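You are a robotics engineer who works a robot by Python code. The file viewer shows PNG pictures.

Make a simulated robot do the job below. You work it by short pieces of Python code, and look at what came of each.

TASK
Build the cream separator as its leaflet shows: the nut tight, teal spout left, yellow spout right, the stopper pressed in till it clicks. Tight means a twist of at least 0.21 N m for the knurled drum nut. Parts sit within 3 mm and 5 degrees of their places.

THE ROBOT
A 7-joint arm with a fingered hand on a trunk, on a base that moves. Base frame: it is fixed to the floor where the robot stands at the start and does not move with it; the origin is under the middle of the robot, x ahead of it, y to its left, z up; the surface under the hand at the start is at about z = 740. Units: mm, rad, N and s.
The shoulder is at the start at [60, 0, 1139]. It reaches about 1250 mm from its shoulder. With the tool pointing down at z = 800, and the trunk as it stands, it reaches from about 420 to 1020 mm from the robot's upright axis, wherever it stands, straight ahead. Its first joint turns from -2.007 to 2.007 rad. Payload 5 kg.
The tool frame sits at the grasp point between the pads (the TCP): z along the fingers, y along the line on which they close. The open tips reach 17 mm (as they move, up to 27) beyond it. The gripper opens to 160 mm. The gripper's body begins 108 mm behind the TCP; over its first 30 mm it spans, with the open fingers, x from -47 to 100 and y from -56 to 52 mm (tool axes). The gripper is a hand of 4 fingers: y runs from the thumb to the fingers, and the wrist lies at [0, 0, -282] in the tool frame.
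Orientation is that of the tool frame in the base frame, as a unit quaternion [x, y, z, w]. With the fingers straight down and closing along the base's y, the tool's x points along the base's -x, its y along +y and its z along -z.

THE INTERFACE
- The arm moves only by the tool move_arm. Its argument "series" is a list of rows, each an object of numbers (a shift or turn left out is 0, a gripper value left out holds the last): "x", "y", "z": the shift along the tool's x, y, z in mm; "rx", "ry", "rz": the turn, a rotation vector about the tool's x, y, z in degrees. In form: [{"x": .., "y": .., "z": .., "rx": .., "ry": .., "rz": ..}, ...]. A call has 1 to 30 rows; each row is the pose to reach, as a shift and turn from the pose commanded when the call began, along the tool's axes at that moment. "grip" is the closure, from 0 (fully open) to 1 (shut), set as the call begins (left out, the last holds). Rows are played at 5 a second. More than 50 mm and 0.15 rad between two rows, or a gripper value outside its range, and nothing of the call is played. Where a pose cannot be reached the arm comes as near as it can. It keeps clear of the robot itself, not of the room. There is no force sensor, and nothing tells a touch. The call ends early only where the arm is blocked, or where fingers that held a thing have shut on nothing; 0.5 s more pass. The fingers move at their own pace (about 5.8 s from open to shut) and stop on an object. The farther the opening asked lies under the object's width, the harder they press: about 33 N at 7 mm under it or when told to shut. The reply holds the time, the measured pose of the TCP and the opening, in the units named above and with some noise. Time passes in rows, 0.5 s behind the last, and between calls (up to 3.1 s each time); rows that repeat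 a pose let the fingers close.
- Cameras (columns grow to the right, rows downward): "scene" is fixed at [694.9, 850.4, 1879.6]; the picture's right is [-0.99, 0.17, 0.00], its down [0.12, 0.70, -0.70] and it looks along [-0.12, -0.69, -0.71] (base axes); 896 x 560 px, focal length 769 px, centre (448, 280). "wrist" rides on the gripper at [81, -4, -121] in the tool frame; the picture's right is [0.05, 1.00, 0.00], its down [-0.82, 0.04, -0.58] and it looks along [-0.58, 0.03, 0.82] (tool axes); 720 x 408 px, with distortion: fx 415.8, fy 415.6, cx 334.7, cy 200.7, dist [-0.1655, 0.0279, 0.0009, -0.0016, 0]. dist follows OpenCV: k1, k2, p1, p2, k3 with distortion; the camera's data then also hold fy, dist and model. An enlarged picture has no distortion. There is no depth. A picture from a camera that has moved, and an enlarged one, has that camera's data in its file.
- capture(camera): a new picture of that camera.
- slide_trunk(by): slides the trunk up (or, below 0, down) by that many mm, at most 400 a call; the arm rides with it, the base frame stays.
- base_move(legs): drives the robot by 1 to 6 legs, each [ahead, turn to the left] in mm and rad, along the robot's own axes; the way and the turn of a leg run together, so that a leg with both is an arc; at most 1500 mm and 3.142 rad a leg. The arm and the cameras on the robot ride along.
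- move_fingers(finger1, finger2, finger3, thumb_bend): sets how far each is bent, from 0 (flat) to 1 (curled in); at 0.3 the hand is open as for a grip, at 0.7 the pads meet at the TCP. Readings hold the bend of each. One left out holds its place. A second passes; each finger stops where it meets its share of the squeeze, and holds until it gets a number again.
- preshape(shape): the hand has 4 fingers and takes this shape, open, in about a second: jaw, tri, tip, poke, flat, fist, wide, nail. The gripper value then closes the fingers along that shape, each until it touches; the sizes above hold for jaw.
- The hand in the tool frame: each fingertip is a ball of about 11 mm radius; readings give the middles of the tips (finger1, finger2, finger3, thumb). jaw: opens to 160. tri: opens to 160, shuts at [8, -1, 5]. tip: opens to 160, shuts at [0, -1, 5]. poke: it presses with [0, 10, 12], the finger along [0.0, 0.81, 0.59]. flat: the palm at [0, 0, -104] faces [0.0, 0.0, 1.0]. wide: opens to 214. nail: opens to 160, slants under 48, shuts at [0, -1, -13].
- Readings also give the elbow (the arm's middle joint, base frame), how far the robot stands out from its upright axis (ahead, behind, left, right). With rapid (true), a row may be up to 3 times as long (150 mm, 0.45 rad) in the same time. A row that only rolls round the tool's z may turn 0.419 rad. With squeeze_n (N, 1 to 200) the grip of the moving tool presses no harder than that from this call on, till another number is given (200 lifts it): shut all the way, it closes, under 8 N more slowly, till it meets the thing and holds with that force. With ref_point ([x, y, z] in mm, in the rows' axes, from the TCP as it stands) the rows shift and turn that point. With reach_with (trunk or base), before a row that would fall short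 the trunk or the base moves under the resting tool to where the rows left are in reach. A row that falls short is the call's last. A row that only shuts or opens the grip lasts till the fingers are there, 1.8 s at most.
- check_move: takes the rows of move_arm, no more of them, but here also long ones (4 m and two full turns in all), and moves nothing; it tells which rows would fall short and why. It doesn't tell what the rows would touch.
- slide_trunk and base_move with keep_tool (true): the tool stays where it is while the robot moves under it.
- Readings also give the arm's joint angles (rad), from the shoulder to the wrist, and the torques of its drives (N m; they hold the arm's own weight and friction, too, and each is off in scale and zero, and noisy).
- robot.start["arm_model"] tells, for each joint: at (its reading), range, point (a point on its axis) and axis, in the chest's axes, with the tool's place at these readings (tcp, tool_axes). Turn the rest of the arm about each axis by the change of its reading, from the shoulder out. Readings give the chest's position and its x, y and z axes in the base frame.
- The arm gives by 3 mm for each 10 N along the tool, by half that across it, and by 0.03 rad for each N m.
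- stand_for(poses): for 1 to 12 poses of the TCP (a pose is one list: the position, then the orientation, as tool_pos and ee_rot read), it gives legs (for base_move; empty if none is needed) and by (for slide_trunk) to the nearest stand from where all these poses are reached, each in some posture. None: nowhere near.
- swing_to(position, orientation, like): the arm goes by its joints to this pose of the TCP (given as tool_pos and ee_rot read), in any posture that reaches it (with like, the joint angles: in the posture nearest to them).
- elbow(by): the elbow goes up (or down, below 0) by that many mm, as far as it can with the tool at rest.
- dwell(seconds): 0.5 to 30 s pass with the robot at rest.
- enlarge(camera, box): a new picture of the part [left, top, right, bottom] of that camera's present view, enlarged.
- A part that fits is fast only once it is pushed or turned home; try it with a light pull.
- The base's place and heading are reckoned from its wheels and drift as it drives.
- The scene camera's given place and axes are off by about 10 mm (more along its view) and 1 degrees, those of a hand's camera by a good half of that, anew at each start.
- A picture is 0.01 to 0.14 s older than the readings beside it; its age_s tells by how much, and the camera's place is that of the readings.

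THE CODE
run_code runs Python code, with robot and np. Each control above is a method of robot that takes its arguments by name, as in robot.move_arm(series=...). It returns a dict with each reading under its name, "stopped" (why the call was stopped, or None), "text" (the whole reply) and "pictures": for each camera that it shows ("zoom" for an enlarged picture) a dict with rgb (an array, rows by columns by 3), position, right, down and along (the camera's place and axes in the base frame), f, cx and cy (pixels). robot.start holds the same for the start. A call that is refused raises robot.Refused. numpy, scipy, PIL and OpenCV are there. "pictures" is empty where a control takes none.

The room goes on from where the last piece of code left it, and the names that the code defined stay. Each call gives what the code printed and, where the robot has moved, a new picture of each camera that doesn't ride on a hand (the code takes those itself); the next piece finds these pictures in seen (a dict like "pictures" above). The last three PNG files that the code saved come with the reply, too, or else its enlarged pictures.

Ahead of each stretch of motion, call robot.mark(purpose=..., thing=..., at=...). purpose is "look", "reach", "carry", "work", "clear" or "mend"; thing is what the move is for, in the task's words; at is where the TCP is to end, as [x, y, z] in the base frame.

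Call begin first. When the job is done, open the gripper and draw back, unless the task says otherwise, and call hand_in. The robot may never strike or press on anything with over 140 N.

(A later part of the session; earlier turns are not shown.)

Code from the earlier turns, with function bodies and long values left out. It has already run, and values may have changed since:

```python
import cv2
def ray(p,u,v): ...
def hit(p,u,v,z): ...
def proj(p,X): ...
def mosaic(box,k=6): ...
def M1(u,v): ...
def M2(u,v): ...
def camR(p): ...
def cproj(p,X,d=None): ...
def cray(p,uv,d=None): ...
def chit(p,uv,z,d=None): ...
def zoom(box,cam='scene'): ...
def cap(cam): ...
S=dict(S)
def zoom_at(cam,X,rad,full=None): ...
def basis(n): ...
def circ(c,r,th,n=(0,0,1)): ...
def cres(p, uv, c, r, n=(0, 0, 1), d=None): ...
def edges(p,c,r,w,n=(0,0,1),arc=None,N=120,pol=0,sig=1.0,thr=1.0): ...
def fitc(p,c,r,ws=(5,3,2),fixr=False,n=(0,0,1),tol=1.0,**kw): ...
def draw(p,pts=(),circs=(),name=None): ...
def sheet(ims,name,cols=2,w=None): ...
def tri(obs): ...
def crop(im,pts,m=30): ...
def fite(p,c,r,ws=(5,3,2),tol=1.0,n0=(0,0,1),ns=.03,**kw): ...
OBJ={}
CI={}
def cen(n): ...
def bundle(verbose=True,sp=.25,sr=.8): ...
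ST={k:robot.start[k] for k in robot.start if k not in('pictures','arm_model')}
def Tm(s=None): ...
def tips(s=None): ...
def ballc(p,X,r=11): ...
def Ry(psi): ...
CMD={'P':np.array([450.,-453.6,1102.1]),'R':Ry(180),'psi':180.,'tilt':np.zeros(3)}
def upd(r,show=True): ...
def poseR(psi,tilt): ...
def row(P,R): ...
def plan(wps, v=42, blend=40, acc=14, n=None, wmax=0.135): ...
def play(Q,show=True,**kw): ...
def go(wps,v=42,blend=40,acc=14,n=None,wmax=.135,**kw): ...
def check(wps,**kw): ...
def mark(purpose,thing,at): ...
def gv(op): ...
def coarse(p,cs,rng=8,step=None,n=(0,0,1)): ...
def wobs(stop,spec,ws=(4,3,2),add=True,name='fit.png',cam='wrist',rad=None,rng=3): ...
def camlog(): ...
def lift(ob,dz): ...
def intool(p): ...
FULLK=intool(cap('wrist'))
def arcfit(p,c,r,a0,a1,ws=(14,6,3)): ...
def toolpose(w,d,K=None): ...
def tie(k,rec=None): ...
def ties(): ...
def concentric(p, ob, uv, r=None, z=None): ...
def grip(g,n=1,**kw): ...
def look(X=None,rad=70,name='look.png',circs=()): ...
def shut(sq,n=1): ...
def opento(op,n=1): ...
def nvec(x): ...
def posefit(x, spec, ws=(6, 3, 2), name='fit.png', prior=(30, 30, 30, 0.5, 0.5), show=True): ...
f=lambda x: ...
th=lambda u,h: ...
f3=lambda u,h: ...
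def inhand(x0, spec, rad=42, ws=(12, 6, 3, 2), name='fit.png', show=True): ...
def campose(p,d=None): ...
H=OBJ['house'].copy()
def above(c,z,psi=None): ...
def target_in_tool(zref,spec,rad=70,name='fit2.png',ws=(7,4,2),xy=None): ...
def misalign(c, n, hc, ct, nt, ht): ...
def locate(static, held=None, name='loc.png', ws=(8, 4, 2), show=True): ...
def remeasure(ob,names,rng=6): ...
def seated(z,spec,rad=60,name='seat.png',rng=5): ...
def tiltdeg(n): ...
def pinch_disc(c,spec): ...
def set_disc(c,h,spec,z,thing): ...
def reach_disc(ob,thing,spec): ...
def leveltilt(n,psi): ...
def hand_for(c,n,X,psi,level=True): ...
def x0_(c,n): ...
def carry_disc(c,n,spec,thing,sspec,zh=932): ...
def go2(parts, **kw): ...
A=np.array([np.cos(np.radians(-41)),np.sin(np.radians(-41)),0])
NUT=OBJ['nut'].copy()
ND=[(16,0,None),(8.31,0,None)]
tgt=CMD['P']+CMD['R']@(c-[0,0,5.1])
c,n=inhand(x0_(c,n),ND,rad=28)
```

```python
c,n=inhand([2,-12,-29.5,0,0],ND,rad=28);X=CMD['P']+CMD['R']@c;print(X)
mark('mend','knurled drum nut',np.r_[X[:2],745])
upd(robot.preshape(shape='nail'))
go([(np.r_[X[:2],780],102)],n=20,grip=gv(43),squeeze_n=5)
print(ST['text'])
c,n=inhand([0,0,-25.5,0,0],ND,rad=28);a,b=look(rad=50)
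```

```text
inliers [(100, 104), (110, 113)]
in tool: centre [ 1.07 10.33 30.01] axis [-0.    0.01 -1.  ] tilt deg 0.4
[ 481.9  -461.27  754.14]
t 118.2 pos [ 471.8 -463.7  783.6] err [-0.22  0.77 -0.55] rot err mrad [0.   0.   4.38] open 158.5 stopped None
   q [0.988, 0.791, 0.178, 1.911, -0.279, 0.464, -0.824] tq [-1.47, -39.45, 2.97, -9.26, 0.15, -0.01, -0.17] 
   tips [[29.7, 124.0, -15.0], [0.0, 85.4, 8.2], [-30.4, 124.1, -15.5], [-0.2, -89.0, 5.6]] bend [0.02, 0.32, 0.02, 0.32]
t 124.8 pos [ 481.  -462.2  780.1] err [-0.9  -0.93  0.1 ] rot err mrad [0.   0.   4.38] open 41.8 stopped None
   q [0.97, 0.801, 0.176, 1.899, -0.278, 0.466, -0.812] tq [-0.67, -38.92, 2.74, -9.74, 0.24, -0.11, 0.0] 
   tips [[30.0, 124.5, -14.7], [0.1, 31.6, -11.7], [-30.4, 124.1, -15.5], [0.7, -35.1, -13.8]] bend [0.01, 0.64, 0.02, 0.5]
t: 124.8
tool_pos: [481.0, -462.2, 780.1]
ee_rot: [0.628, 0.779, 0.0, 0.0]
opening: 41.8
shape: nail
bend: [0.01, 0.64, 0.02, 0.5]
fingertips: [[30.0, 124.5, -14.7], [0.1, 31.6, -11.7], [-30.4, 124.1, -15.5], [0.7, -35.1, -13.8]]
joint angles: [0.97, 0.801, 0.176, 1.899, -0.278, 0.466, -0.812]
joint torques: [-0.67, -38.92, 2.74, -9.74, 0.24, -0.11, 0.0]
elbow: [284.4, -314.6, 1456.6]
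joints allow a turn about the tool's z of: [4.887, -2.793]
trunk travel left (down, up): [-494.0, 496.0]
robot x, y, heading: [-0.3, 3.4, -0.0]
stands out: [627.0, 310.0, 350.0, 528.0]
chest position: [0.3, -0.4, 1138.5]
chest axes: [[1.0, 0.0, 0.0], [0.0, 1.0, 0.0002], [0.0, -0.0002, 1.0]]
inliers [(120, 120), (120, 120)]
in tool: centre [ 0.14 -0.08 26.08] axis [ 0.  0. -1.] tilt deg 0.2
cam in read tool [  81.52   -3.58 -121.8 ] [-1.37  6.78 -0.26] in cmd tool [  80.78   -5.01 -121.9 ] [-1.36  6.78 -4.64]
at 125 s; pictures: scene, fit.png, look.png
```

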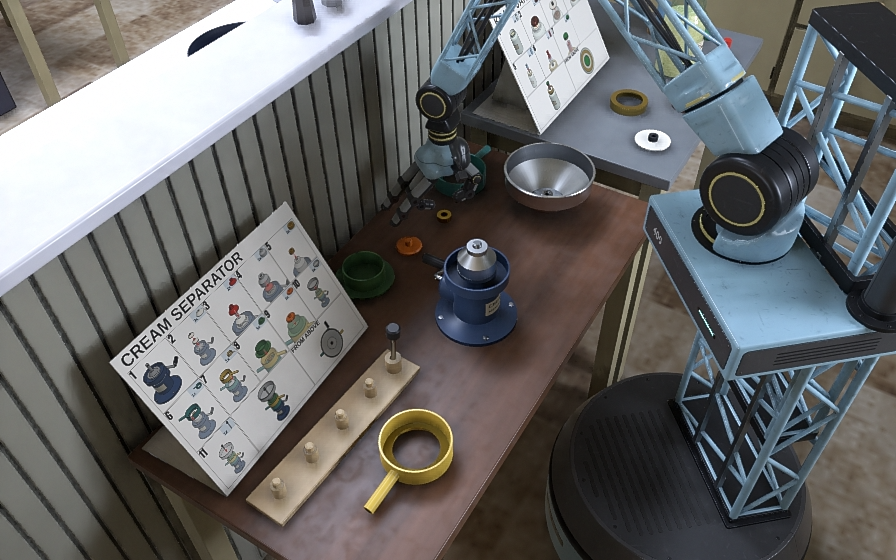

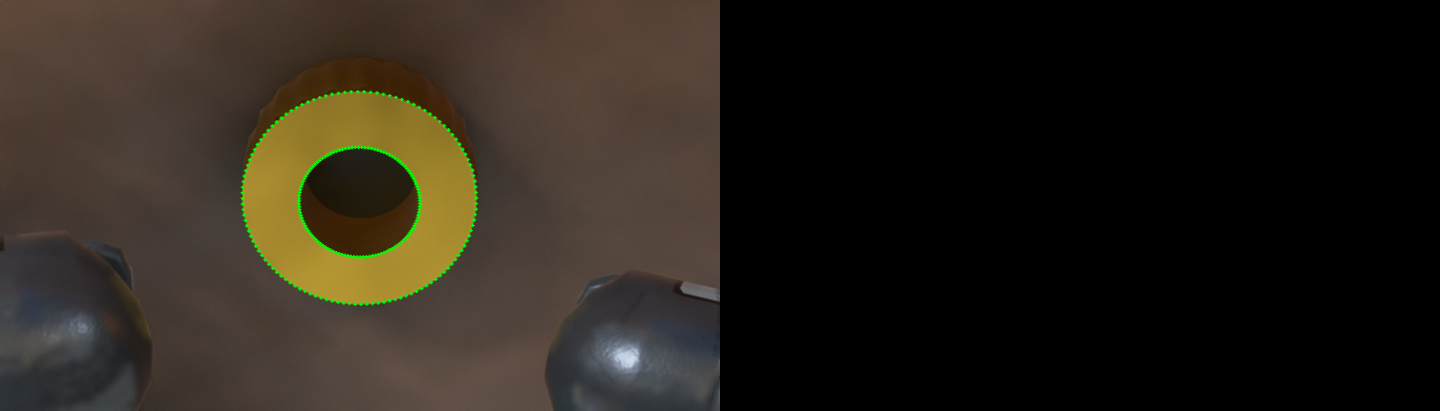

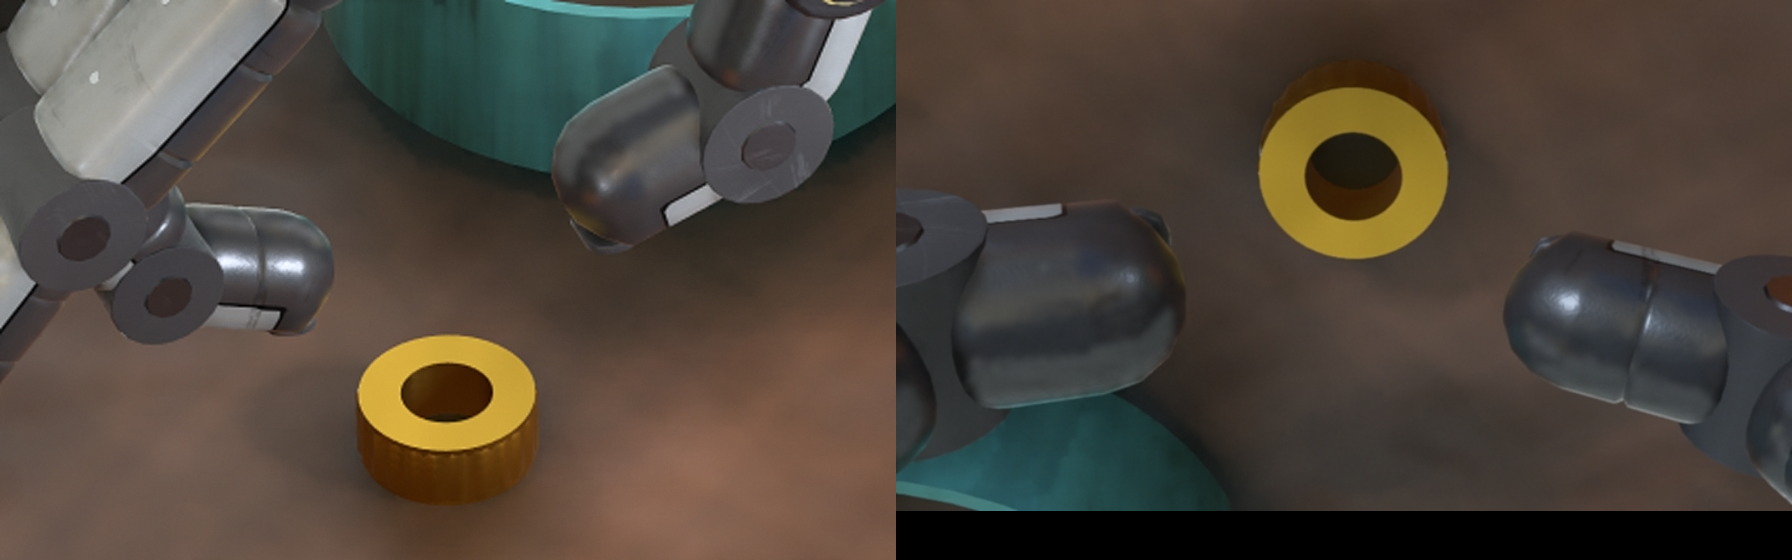

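```python
OBJ['nut']=X[:2].copy();remeasure('nut',['nut_o','nut_i'],3)
P,R=locate([[('nut_o',None),('nut_i',None)]])
TT=np.array(ST['fingertips'])[[1,3]]
nw=[intool(zoom_at('wrist',t+[0,0,4],17,FULLK)) for t in TT];ns=[zoom_at('scene',P+R@t,17) for t in TT]
big=lambda im:cv2.resize(im[140:420,224:672],None,fx=2,fy=2,interpolation=cv2.INTER_CUBIC)
gam=lambda im:np.uint8(255*(im/255)**.65)
sheet([gam(draw(p,circs=[ballc(p,t,r)])) for p,t,r in zip(nw,TT,(11,12))]+[big(gam(draw(p,circs=[ballc(p,P+R@t,r)]))) for p,t,r in zip(ns,TT,(11,12))],'b.png')
```

```text
nut_o shift [-0.09 -0.51] dr -0.01 [0.22 1.84] 120 0.16
nut_i shift [-0.09 -0.51] dr 0.02 [-0.64 -1.76] 120 0.13
nut [ 481.8  -461.78]
inliers [(120, 120), (120, 120)]
true-cmd [ 0.   -0.63  0.42] [ 0.19 -0.46  4.38] true-read [0.9  0.3  0.32] true-camread [-0.05  0.22  0.26]
at 125 s; pictures: y.png, loc.png, b.png
```

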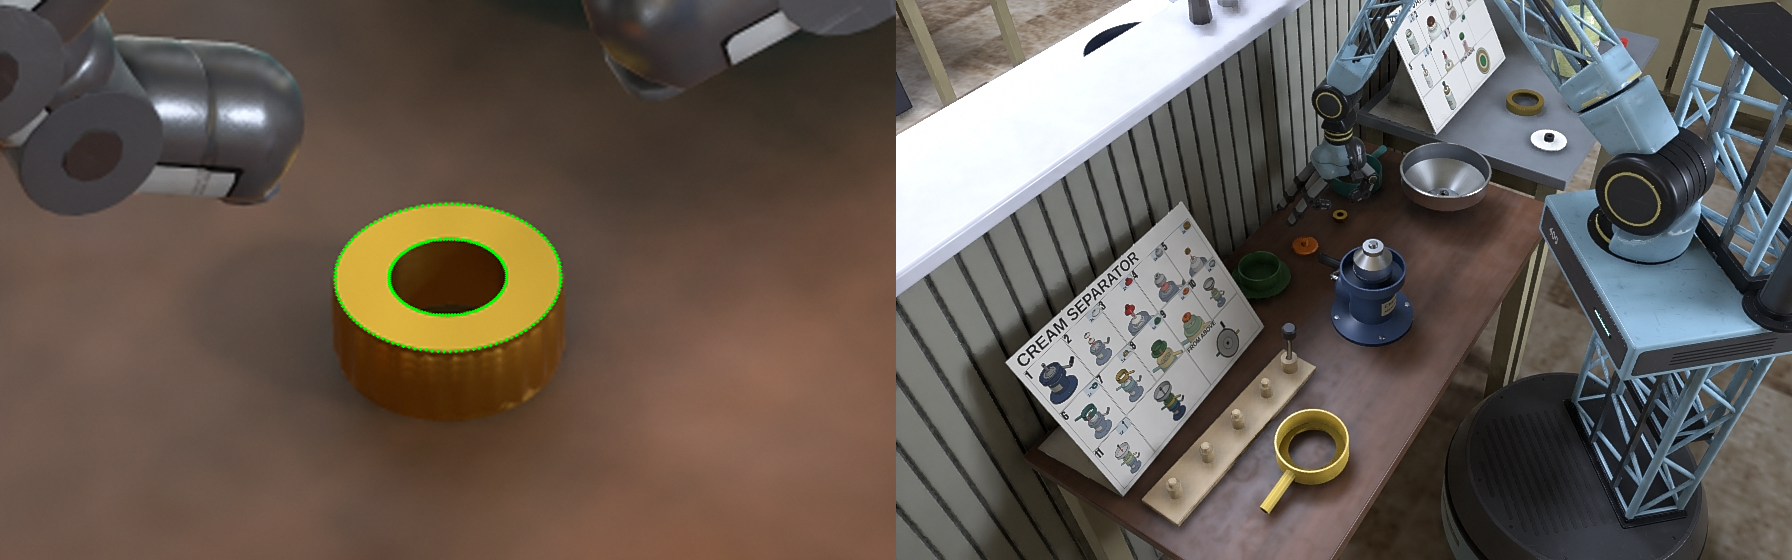

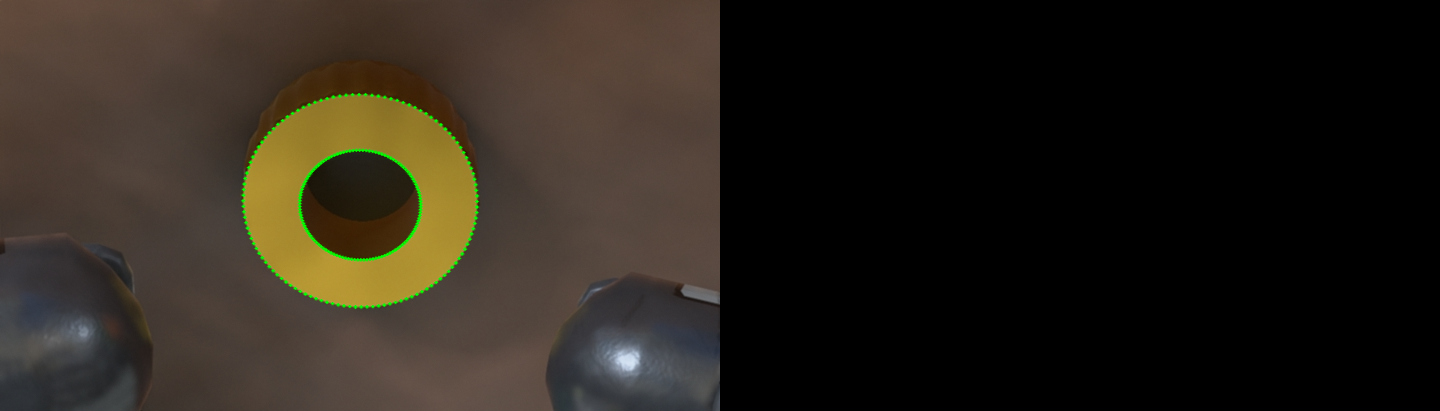

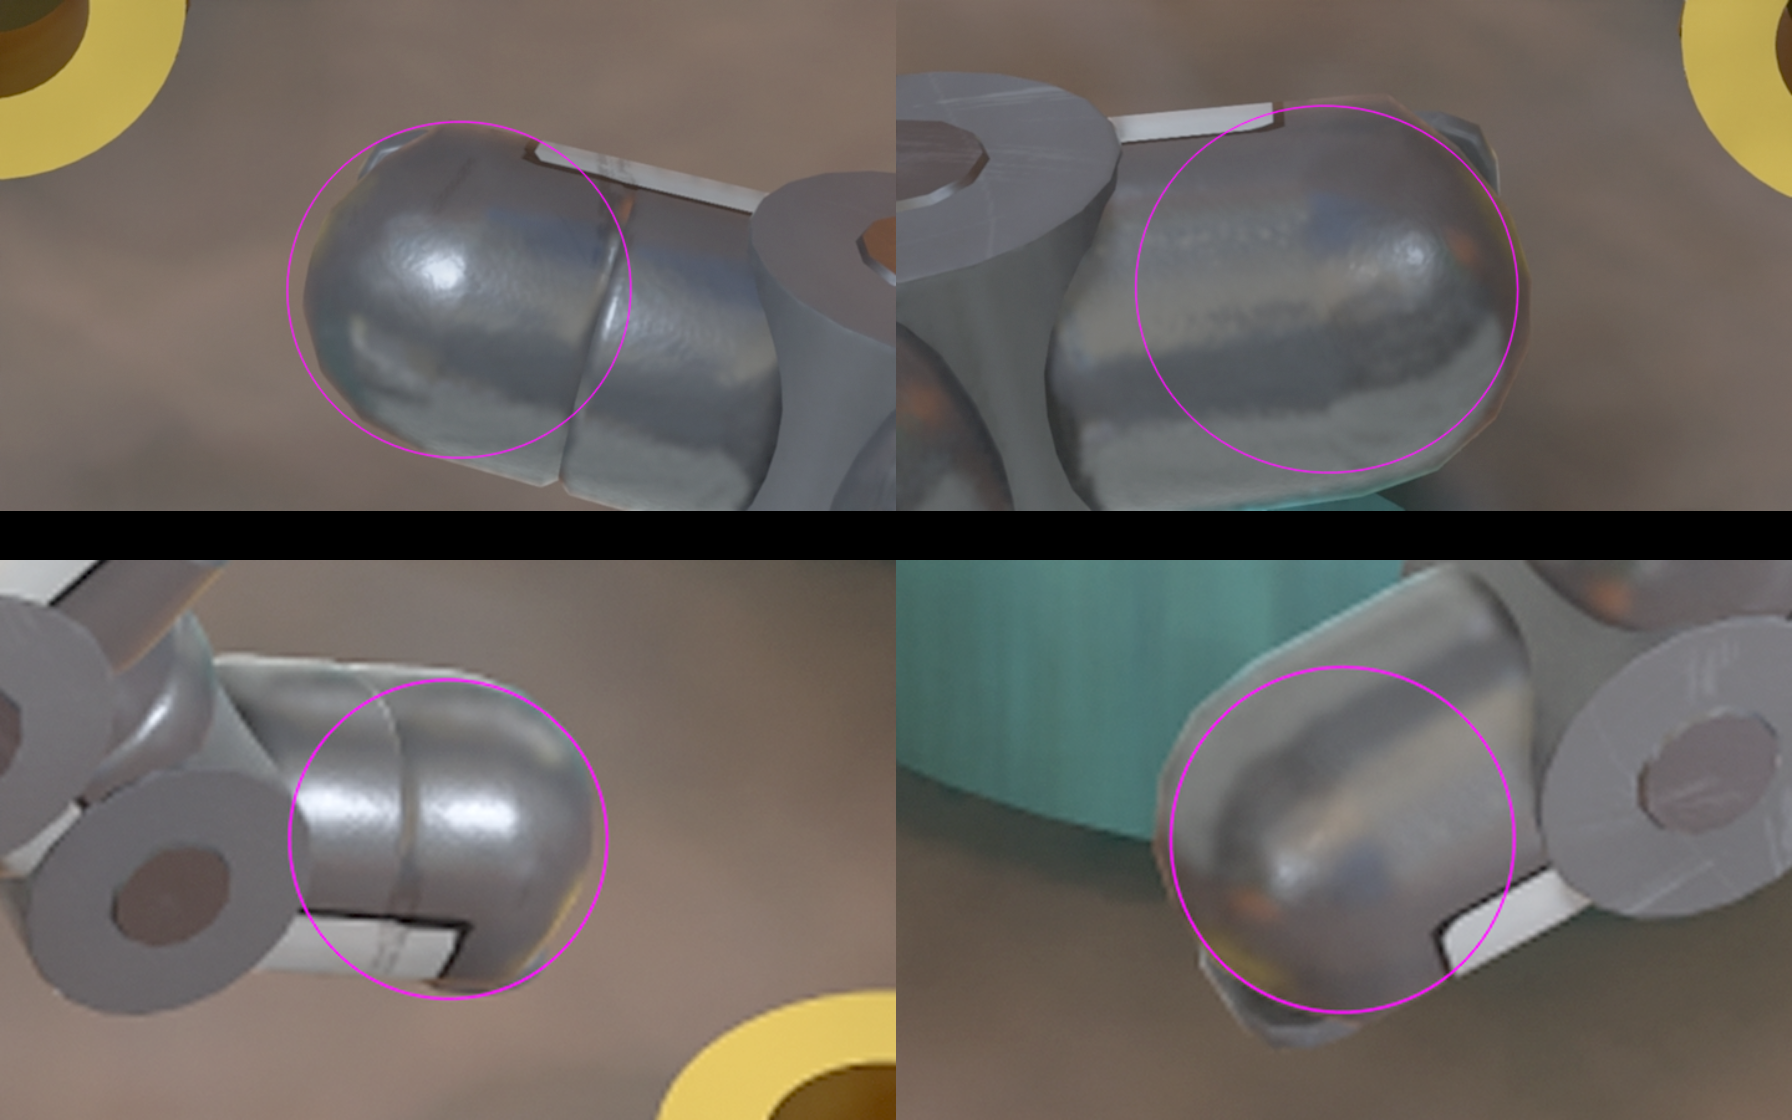

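```python
tgt=CMD['P']+CMD['R']@(c-[0,-.5,-12.4]);print(tgt)
go([(tgt+[0,0,20],95),(tgt,95)],v=8,acc=3,blend=8)
c,n=inhand([0,.5,12.4,0,0],ND,rad=28)
shut(5)
c,n=inhand([0,.5,12.4,0,0],ND,rad=28);a,b=look(np.r_[OBJ['nut'],750],rad=35)
```

```text
[ 482.28 -461.05  741.52]
t 126.7 pos [ 482.7 -460.5  742.2] err [0.42 0.55 0.68] rot err mrad [-1.35 -1.47 -0.98] open 41.8 stopped None
   q [0.927, 0.866, 0.124, 1.881, -0.243, 0.408, -0.709] tq [-1.23, -41.76, 3.21, -7.95, 0.1, -0.21, -0.09] 
   tips [[30.0, 124.5, -14.7], [0.1, 31.6, -11.7], [-30.4, 124.1, -15.5], [0.7, -35.1, -13.8]] bend [0.01, 0.64, 0.02, 0.5]
inliers [(120, 120), (120, 120)]
in tool: centre [  0.08  -0.83 -12.63] axis [-0.  0. -1.] tilt deg 0.1
t 128.2 pos [ 482.9 -460.6  742.7] err [0.62 0.45 1.18] rot err mrad [-1.23 -4.3  -0.98] open 26.5 stopped None
   q [0.929, 0.864, 0.126, 1.883, -0.243, 0.407, -0.71] tq [0.0, -39.67, 2.92, -8.74, 0.17, 0.21, -0.26] 
   tips [[30.6, 114.7, -7.1], [0.6, 22.5, -12.4], [-30.8, 114.5, -7.3], [-0.2, -28.4, -14.3]] bend [0.11, 0.7, 0.1, 0.52]
inliers [(107, 113), (120, 120)]
in tool: centre [  0.1   -1.63 -12.14] axis [ 0.  0. -1.] tilt deg 0.1
cam in read tool [  80.65   -4.65 -120.15] [ 4.39  3.73 -0.97] in cmd tool [  81.24   -4.41 -121.18] [0.21 2.14 0.  ]
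at 128 s; pictures: scene, fit.png, look.png
```

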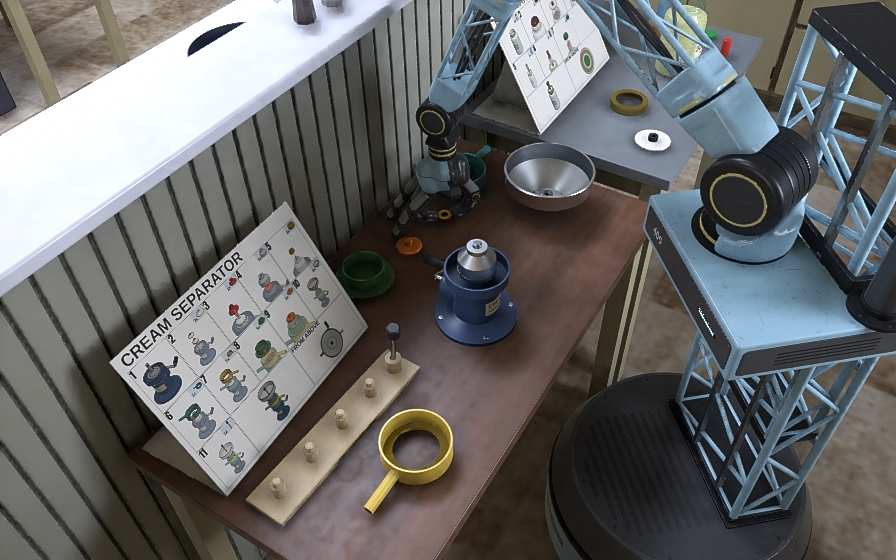

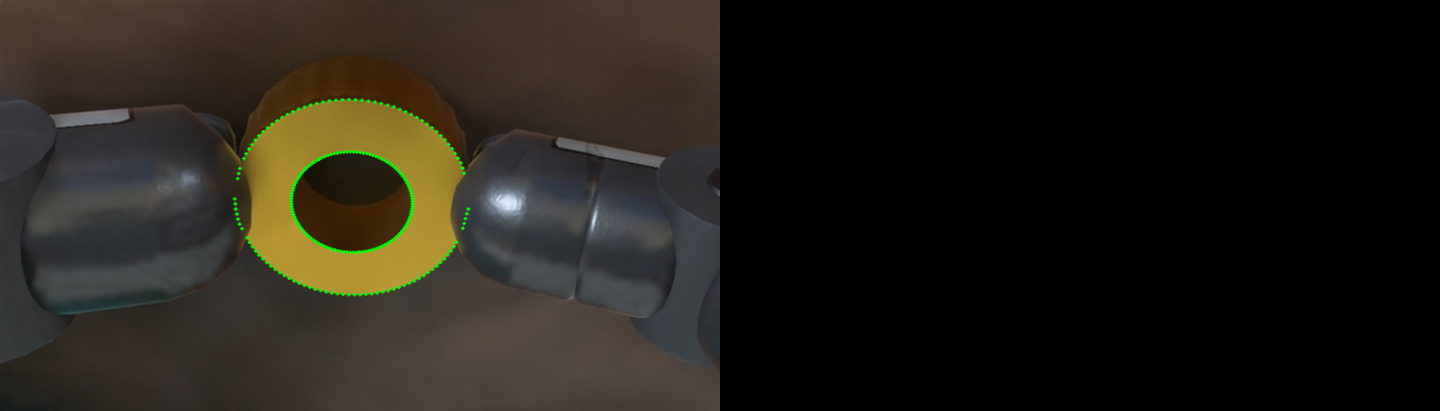

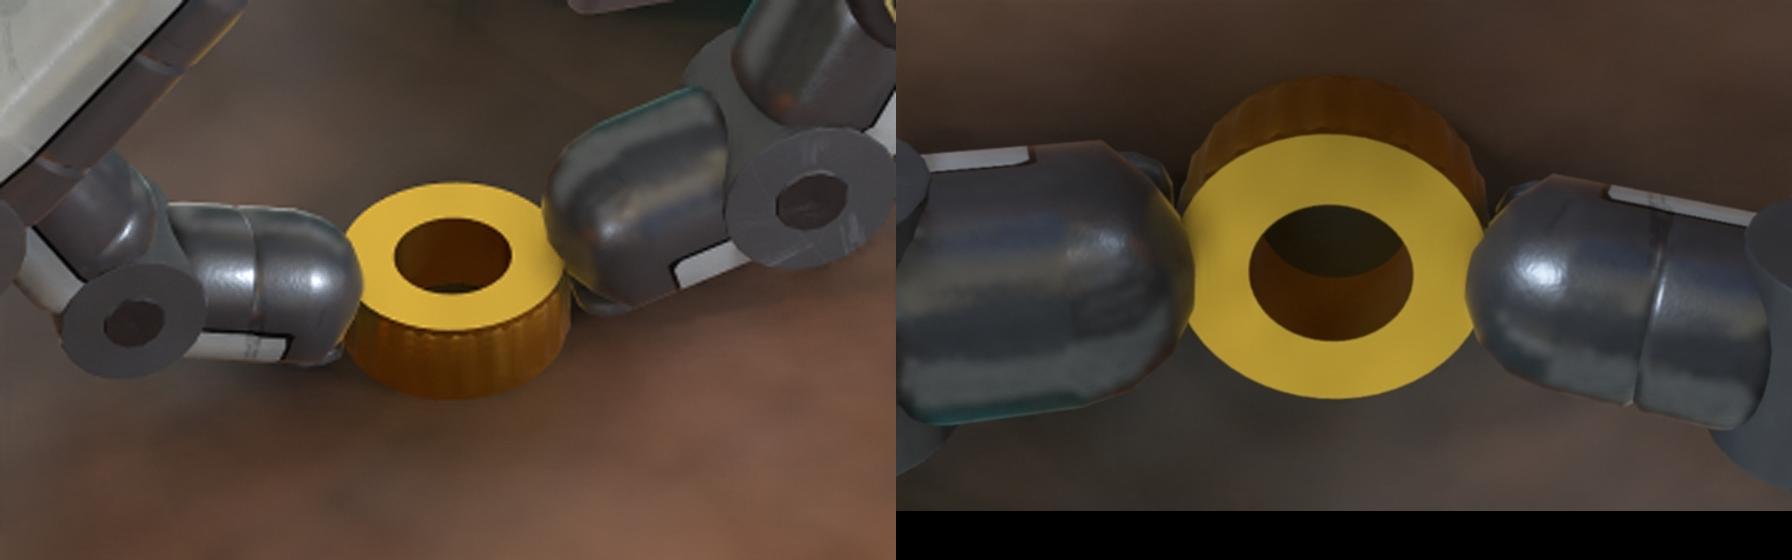

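```python
shut(16)
c,n=inhand(x0_(c,n),ND,rad=28);a,b=look(np.r_[OBJ['nut'],750],rad=35)
```

```text
t 128.9 pos [ 483.7 -462.4  743.9] err [ 1.42 -1.35  2.38] rot err mrad [ -0.61 -18.43  -3.8 ] open 23.9 stopped None
   q [0.941, 0.86, 0.136, 1.89, -0.239, 0.394, -0.717] tq [0.02, -36.52, 1.87, -5.4, 0.02, 0.82, -0.26] 
   tips [[30.8, 107.6, -2.9], [-0.4, 20.8, -11.5], [-29.4, 109.2, -3.3], [0.1, -25.8, -13.8]] bend [0.16, 0.71, 0.15, 0.54]
inliers [(93, 108), (120, 120)]
in tool: centre [  0.62  -1.93 -11.44] axis [-0.   -0.08 -1.  ] tilt deg 4.4
cam in read tool [  82.46   -4.21 -121.18] [ 2.64  2.52 -2.27] in cmd tool [  81.28   -4.81 -123.28] [-15.67   0.29   1.52]
at 129 s; pictures: scene, fit.png, look.png
```

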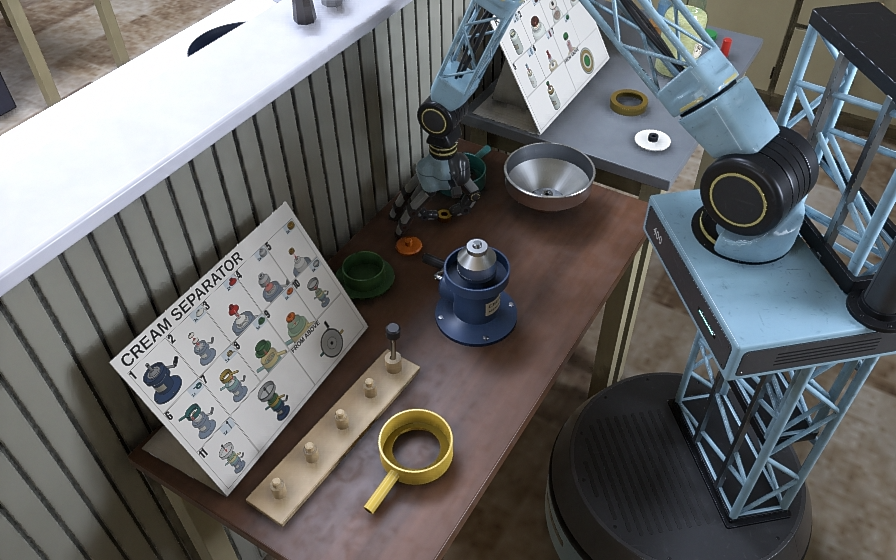

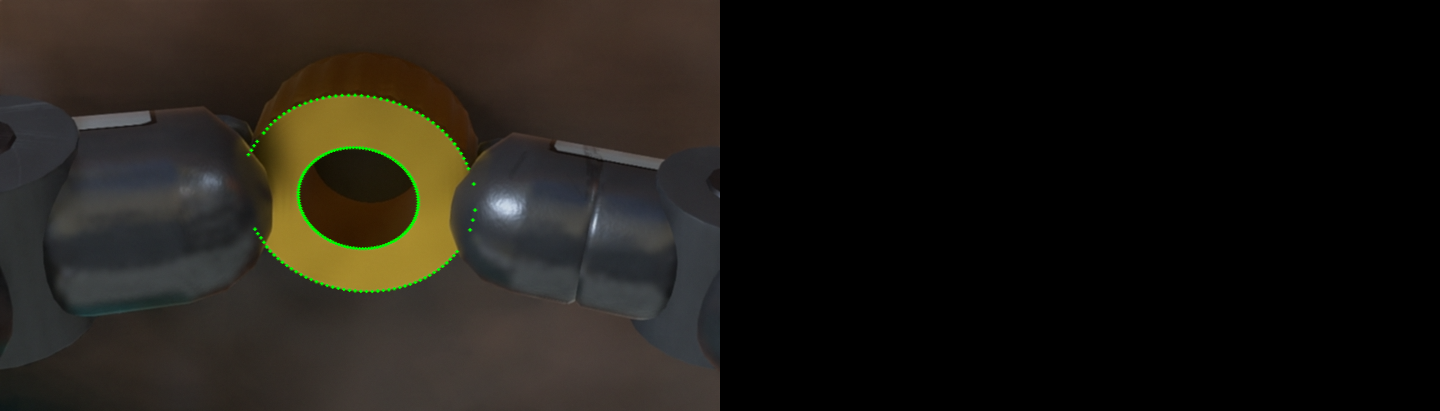

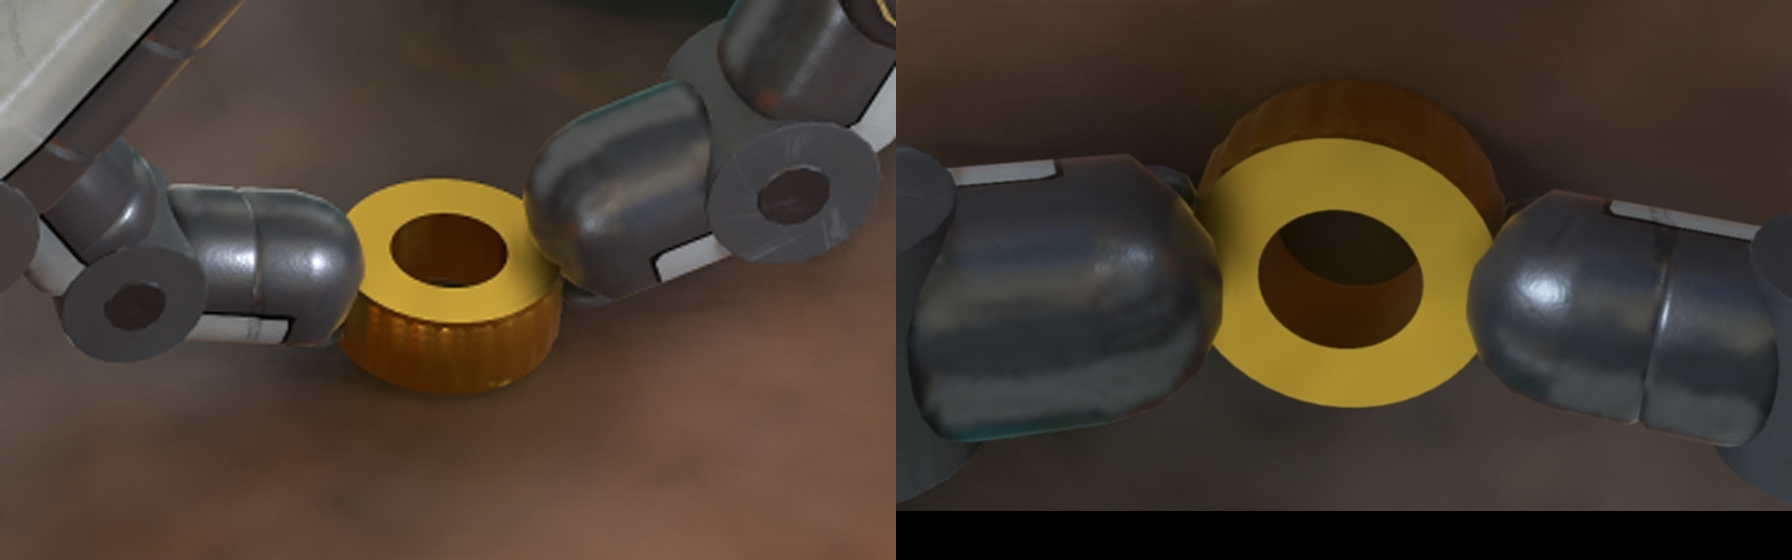

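```python
go([(CMD['P']+[0,0,7],None)],v=2,acc=2)
c,n=inhand(x0_(c,n),ND,rad=28,ws=(20,10,5,2));a,b=look(np.r_[OBJ['nut'],750],rad=35);c,n=inhand(x0_(c,n),ND,rad=28,ws=(20,10,5,2))
```

```text
t 130.2 pos [ 483.  -461.5  749.8] err [ 0.72 -0.45  1.28] rot err mrad [  0.62 -14.13  -3.8 ] open 21.7 stopped None
   q [0.944, 0.85, 0.138, 1.892, -0.237, 0.405, -0.717] tq [-0.64, -37.69, 1.82, -7.96, -0.02, 0.54, -0.1] 
   tips [[29.5, 99.9, 1.1], [0.3, 20.1, -13.4], [-29.9, 102.7, 0.7], [-0.5, -25.4, -13.0]] bend [0.22, 0.71, 0.2, 0.54]
inliers [(96, 108), (120, 120)]
in tool: centre [  1.06  -3.11 -10.  ] axis [-0.04 -0.18 -0.98] tilt deg 10.7
cam in read tool [  81.98   -5.06 -121.93] [ 1.79  3.64 -2.56] in cmd tool [  81.56   -5.79 -123.08] [-12.34   3.01   1.22]
inliers [(97, 108), (120, 120)]
in tool: centre [  1.09  -3.12 -10.05] axis [-0.04 -0.18 -0.98] tilt deg 10.7
at 130 s; pictures: scene, look.png, fit.png
```

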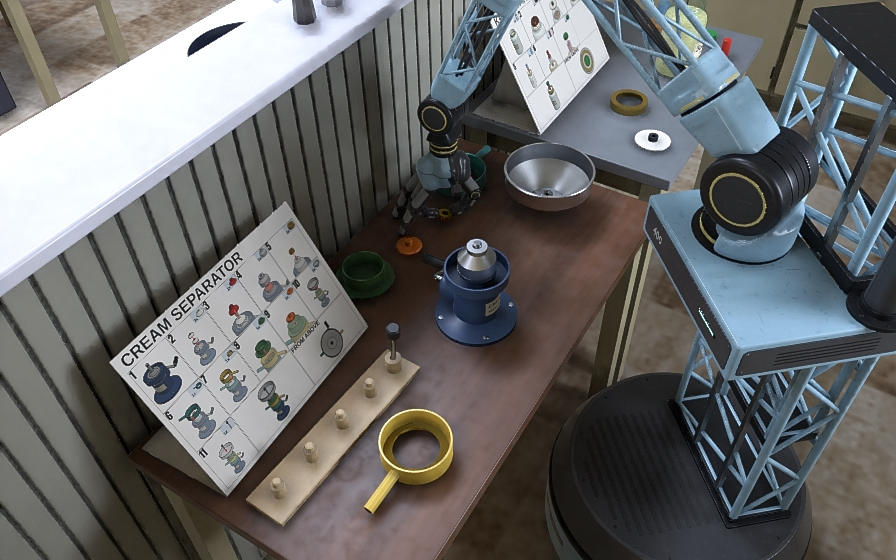

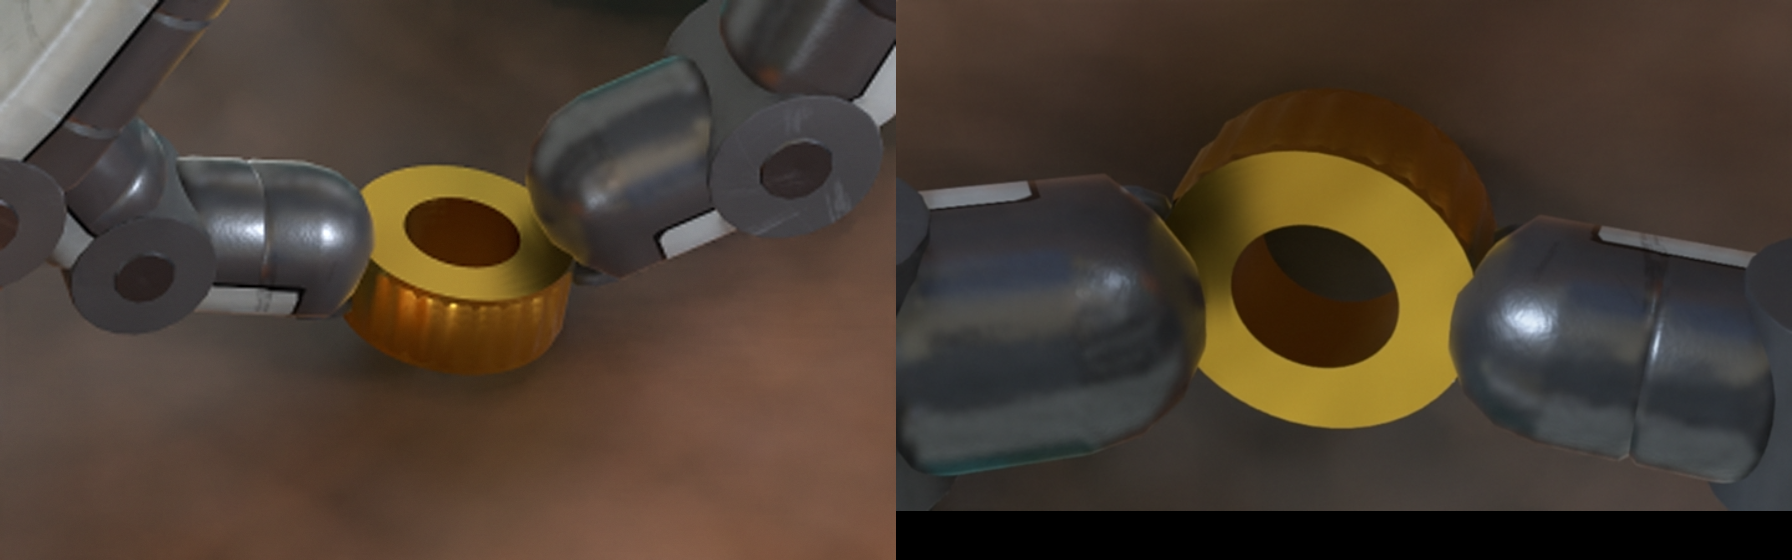

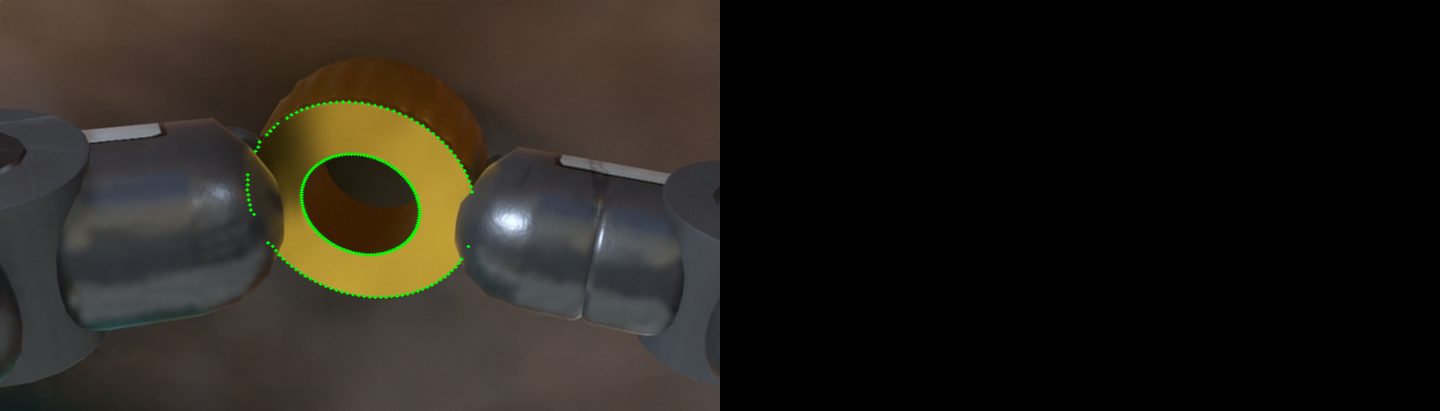

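```python
go([(CMD['P']+[0,0,7],None)],v=1,acc=1)
c,n=inhand(x0_(c,n),ND,rad=28,ws=(20,10,5,2));a,b=look(np.r_[OBJ['nut'],755],rad=35)
```

```text
t 132.1 pos [ 482.1 -461.4  754.8] err [-0.18 -0.35 -0.72] rot err mrad [-1.48  1.35  0.5 ] open 21.6 stopped None
   q [0.932, 0.841, 0.131, 1.888, -0.239, 0.426, -0.712] tq [-2.01, -40.18, 2.19, -8.66, 0.16, -0.04, -0.1] 
   tips [[30.4, 95.7, 4.8], [0.0, 19.6, -12.0], [-30.1, 101.5, 1.4], [-0.5, -25.4, -13.0]] bend [0.26, 0.71, 0.21, 0.54]
inliers [(93, 102), (120, 120)]
in tool: centre [ 1.02 -3.09 -9.78] axis [-0.04 -0.17 -0.98] tilt deg 10.1
cam in read tool [  81.42   -4.34 -120.9 ] [-0.08  4.04  0.71] in cmd tool [  81.24   -4.41 -120.08] [1.4  2.68 0.22]
at 132 s; pictures: scene, fit.png, look.png
```

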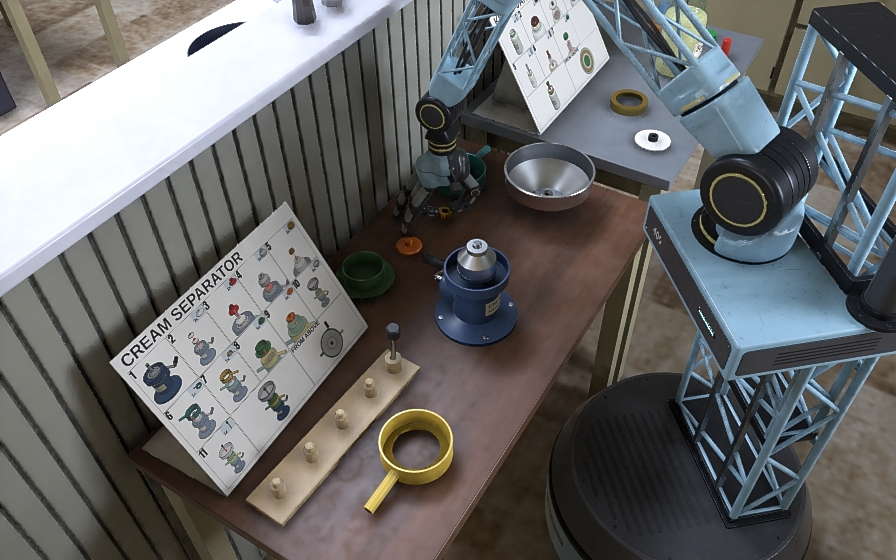

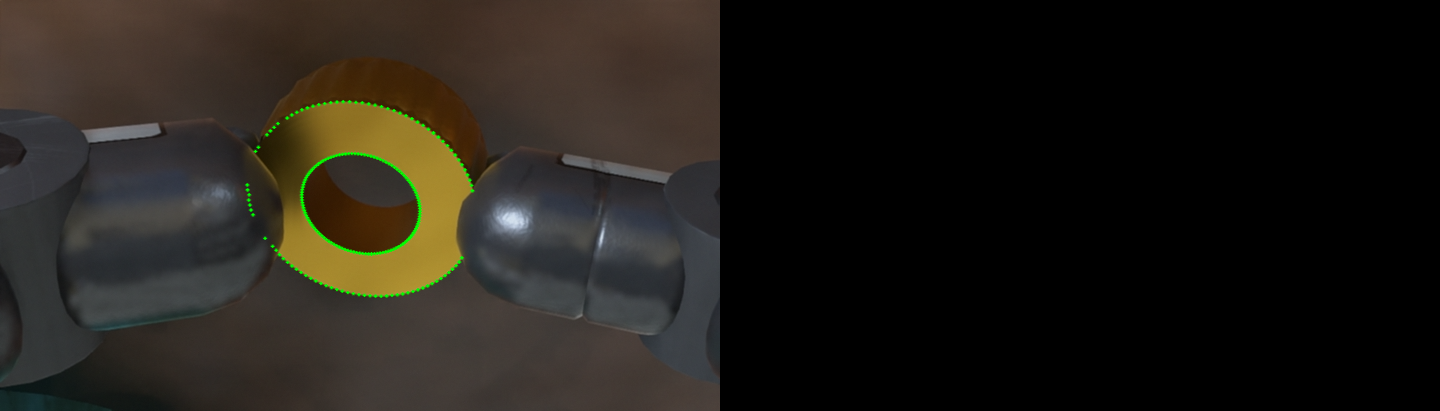

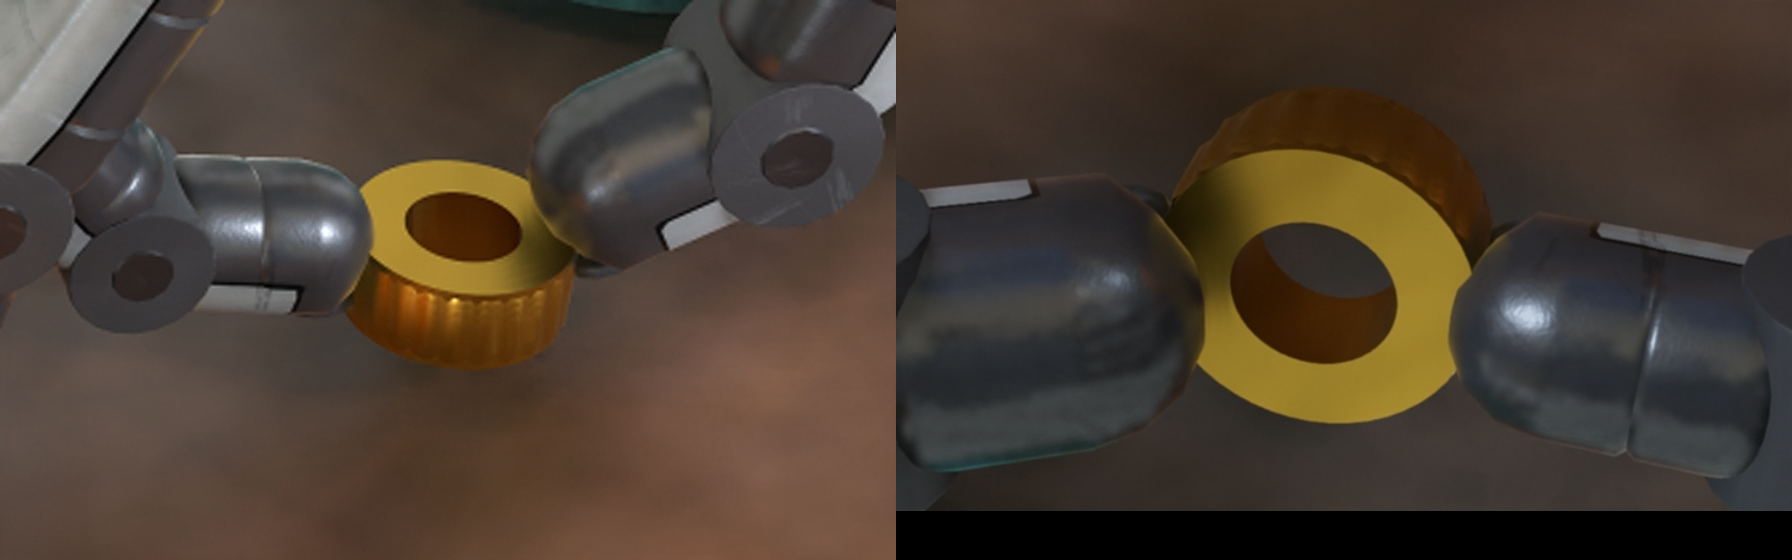

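```python
mark('carry','knurled drum nut',np.r_[H,938])
t1=hand_for(c,n,np.r_[H,985],95);t2=hand_for(c,n,np.r_[H,957],95)
go([(CMD['P']+[0,0,70],95),(np.array([476,-330,965.]),95,t1[2]*.7),t1,t2],v=32,blend=[50,80,22],acc=6)
c,n=inhand(x0_(c,n),ND,rad=28,ws=(20,10,5,2))
P,R=locate([[('hood_s',[(-70,70)]),('hood_o',[(-60,60)])],[('h_rim',[(-80,80)]),('h_rimi',[(-80,80)])]],(c,n,[(8.31,0,None),(16,0,[(-60,60),(120,240)])]))
h=P+R@(c-12.4*n);print('hole',h,'off',h[:2]-H,'axis',R@n);a,b=look(np.r_[H,945],rad=40)
```

```text
t 136.1 pos [ 472.4 -159.   946.4] err [ 0.34  0.4  -0.48] rot err mrad [-3.04  1.74  2.43] open 21.4 stopped None
   q [0.482, 0.344, 0.202, 2.258, -0.262, 0.709, -0.162] tq [-0.45, -26.92, 2.7, -10.32, 0.11, 0.17, -0.14] 
   tips [[29.6, 93.5, 3.6], [0.7, 21.1, -12.4], [-29.6, 95.3, 5.5], [0.1, -26.3, -13.6]] bend [0.27, 0.7, 0.26, 0.54]
inliers [(101, 108), (111, 113)]
in tool: centre [ 0.95 -2.41 -9.68] axis [-0.05 -0.14 -0.99] tilt deg 8.5
inliers [(45, 46), (26, 40), (18, 20), (24, 25), (120, 120), (75, 78)]
true-cmd [ 0.7  -0.69  0.27] [-1.88  5.2   2.32] true-read [ 0.36 -1.09  0.76] true-camread [ 0.75 -0.3   1.64]
hole [ 471.51 -158.77  944.67] off [ 0.94 -0.65] axis [ 0.04 -0.    1.  ]
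cam in read tool [  81.05   -4.64 -120.69] [ 1.28  5.75 -1.99] in cmd tool [  81.82   -4.13 -120.04] [ 3.2   2.49 -3.96]
at 136 s; pictures: scene, fit.png, loc.png, look.png
```

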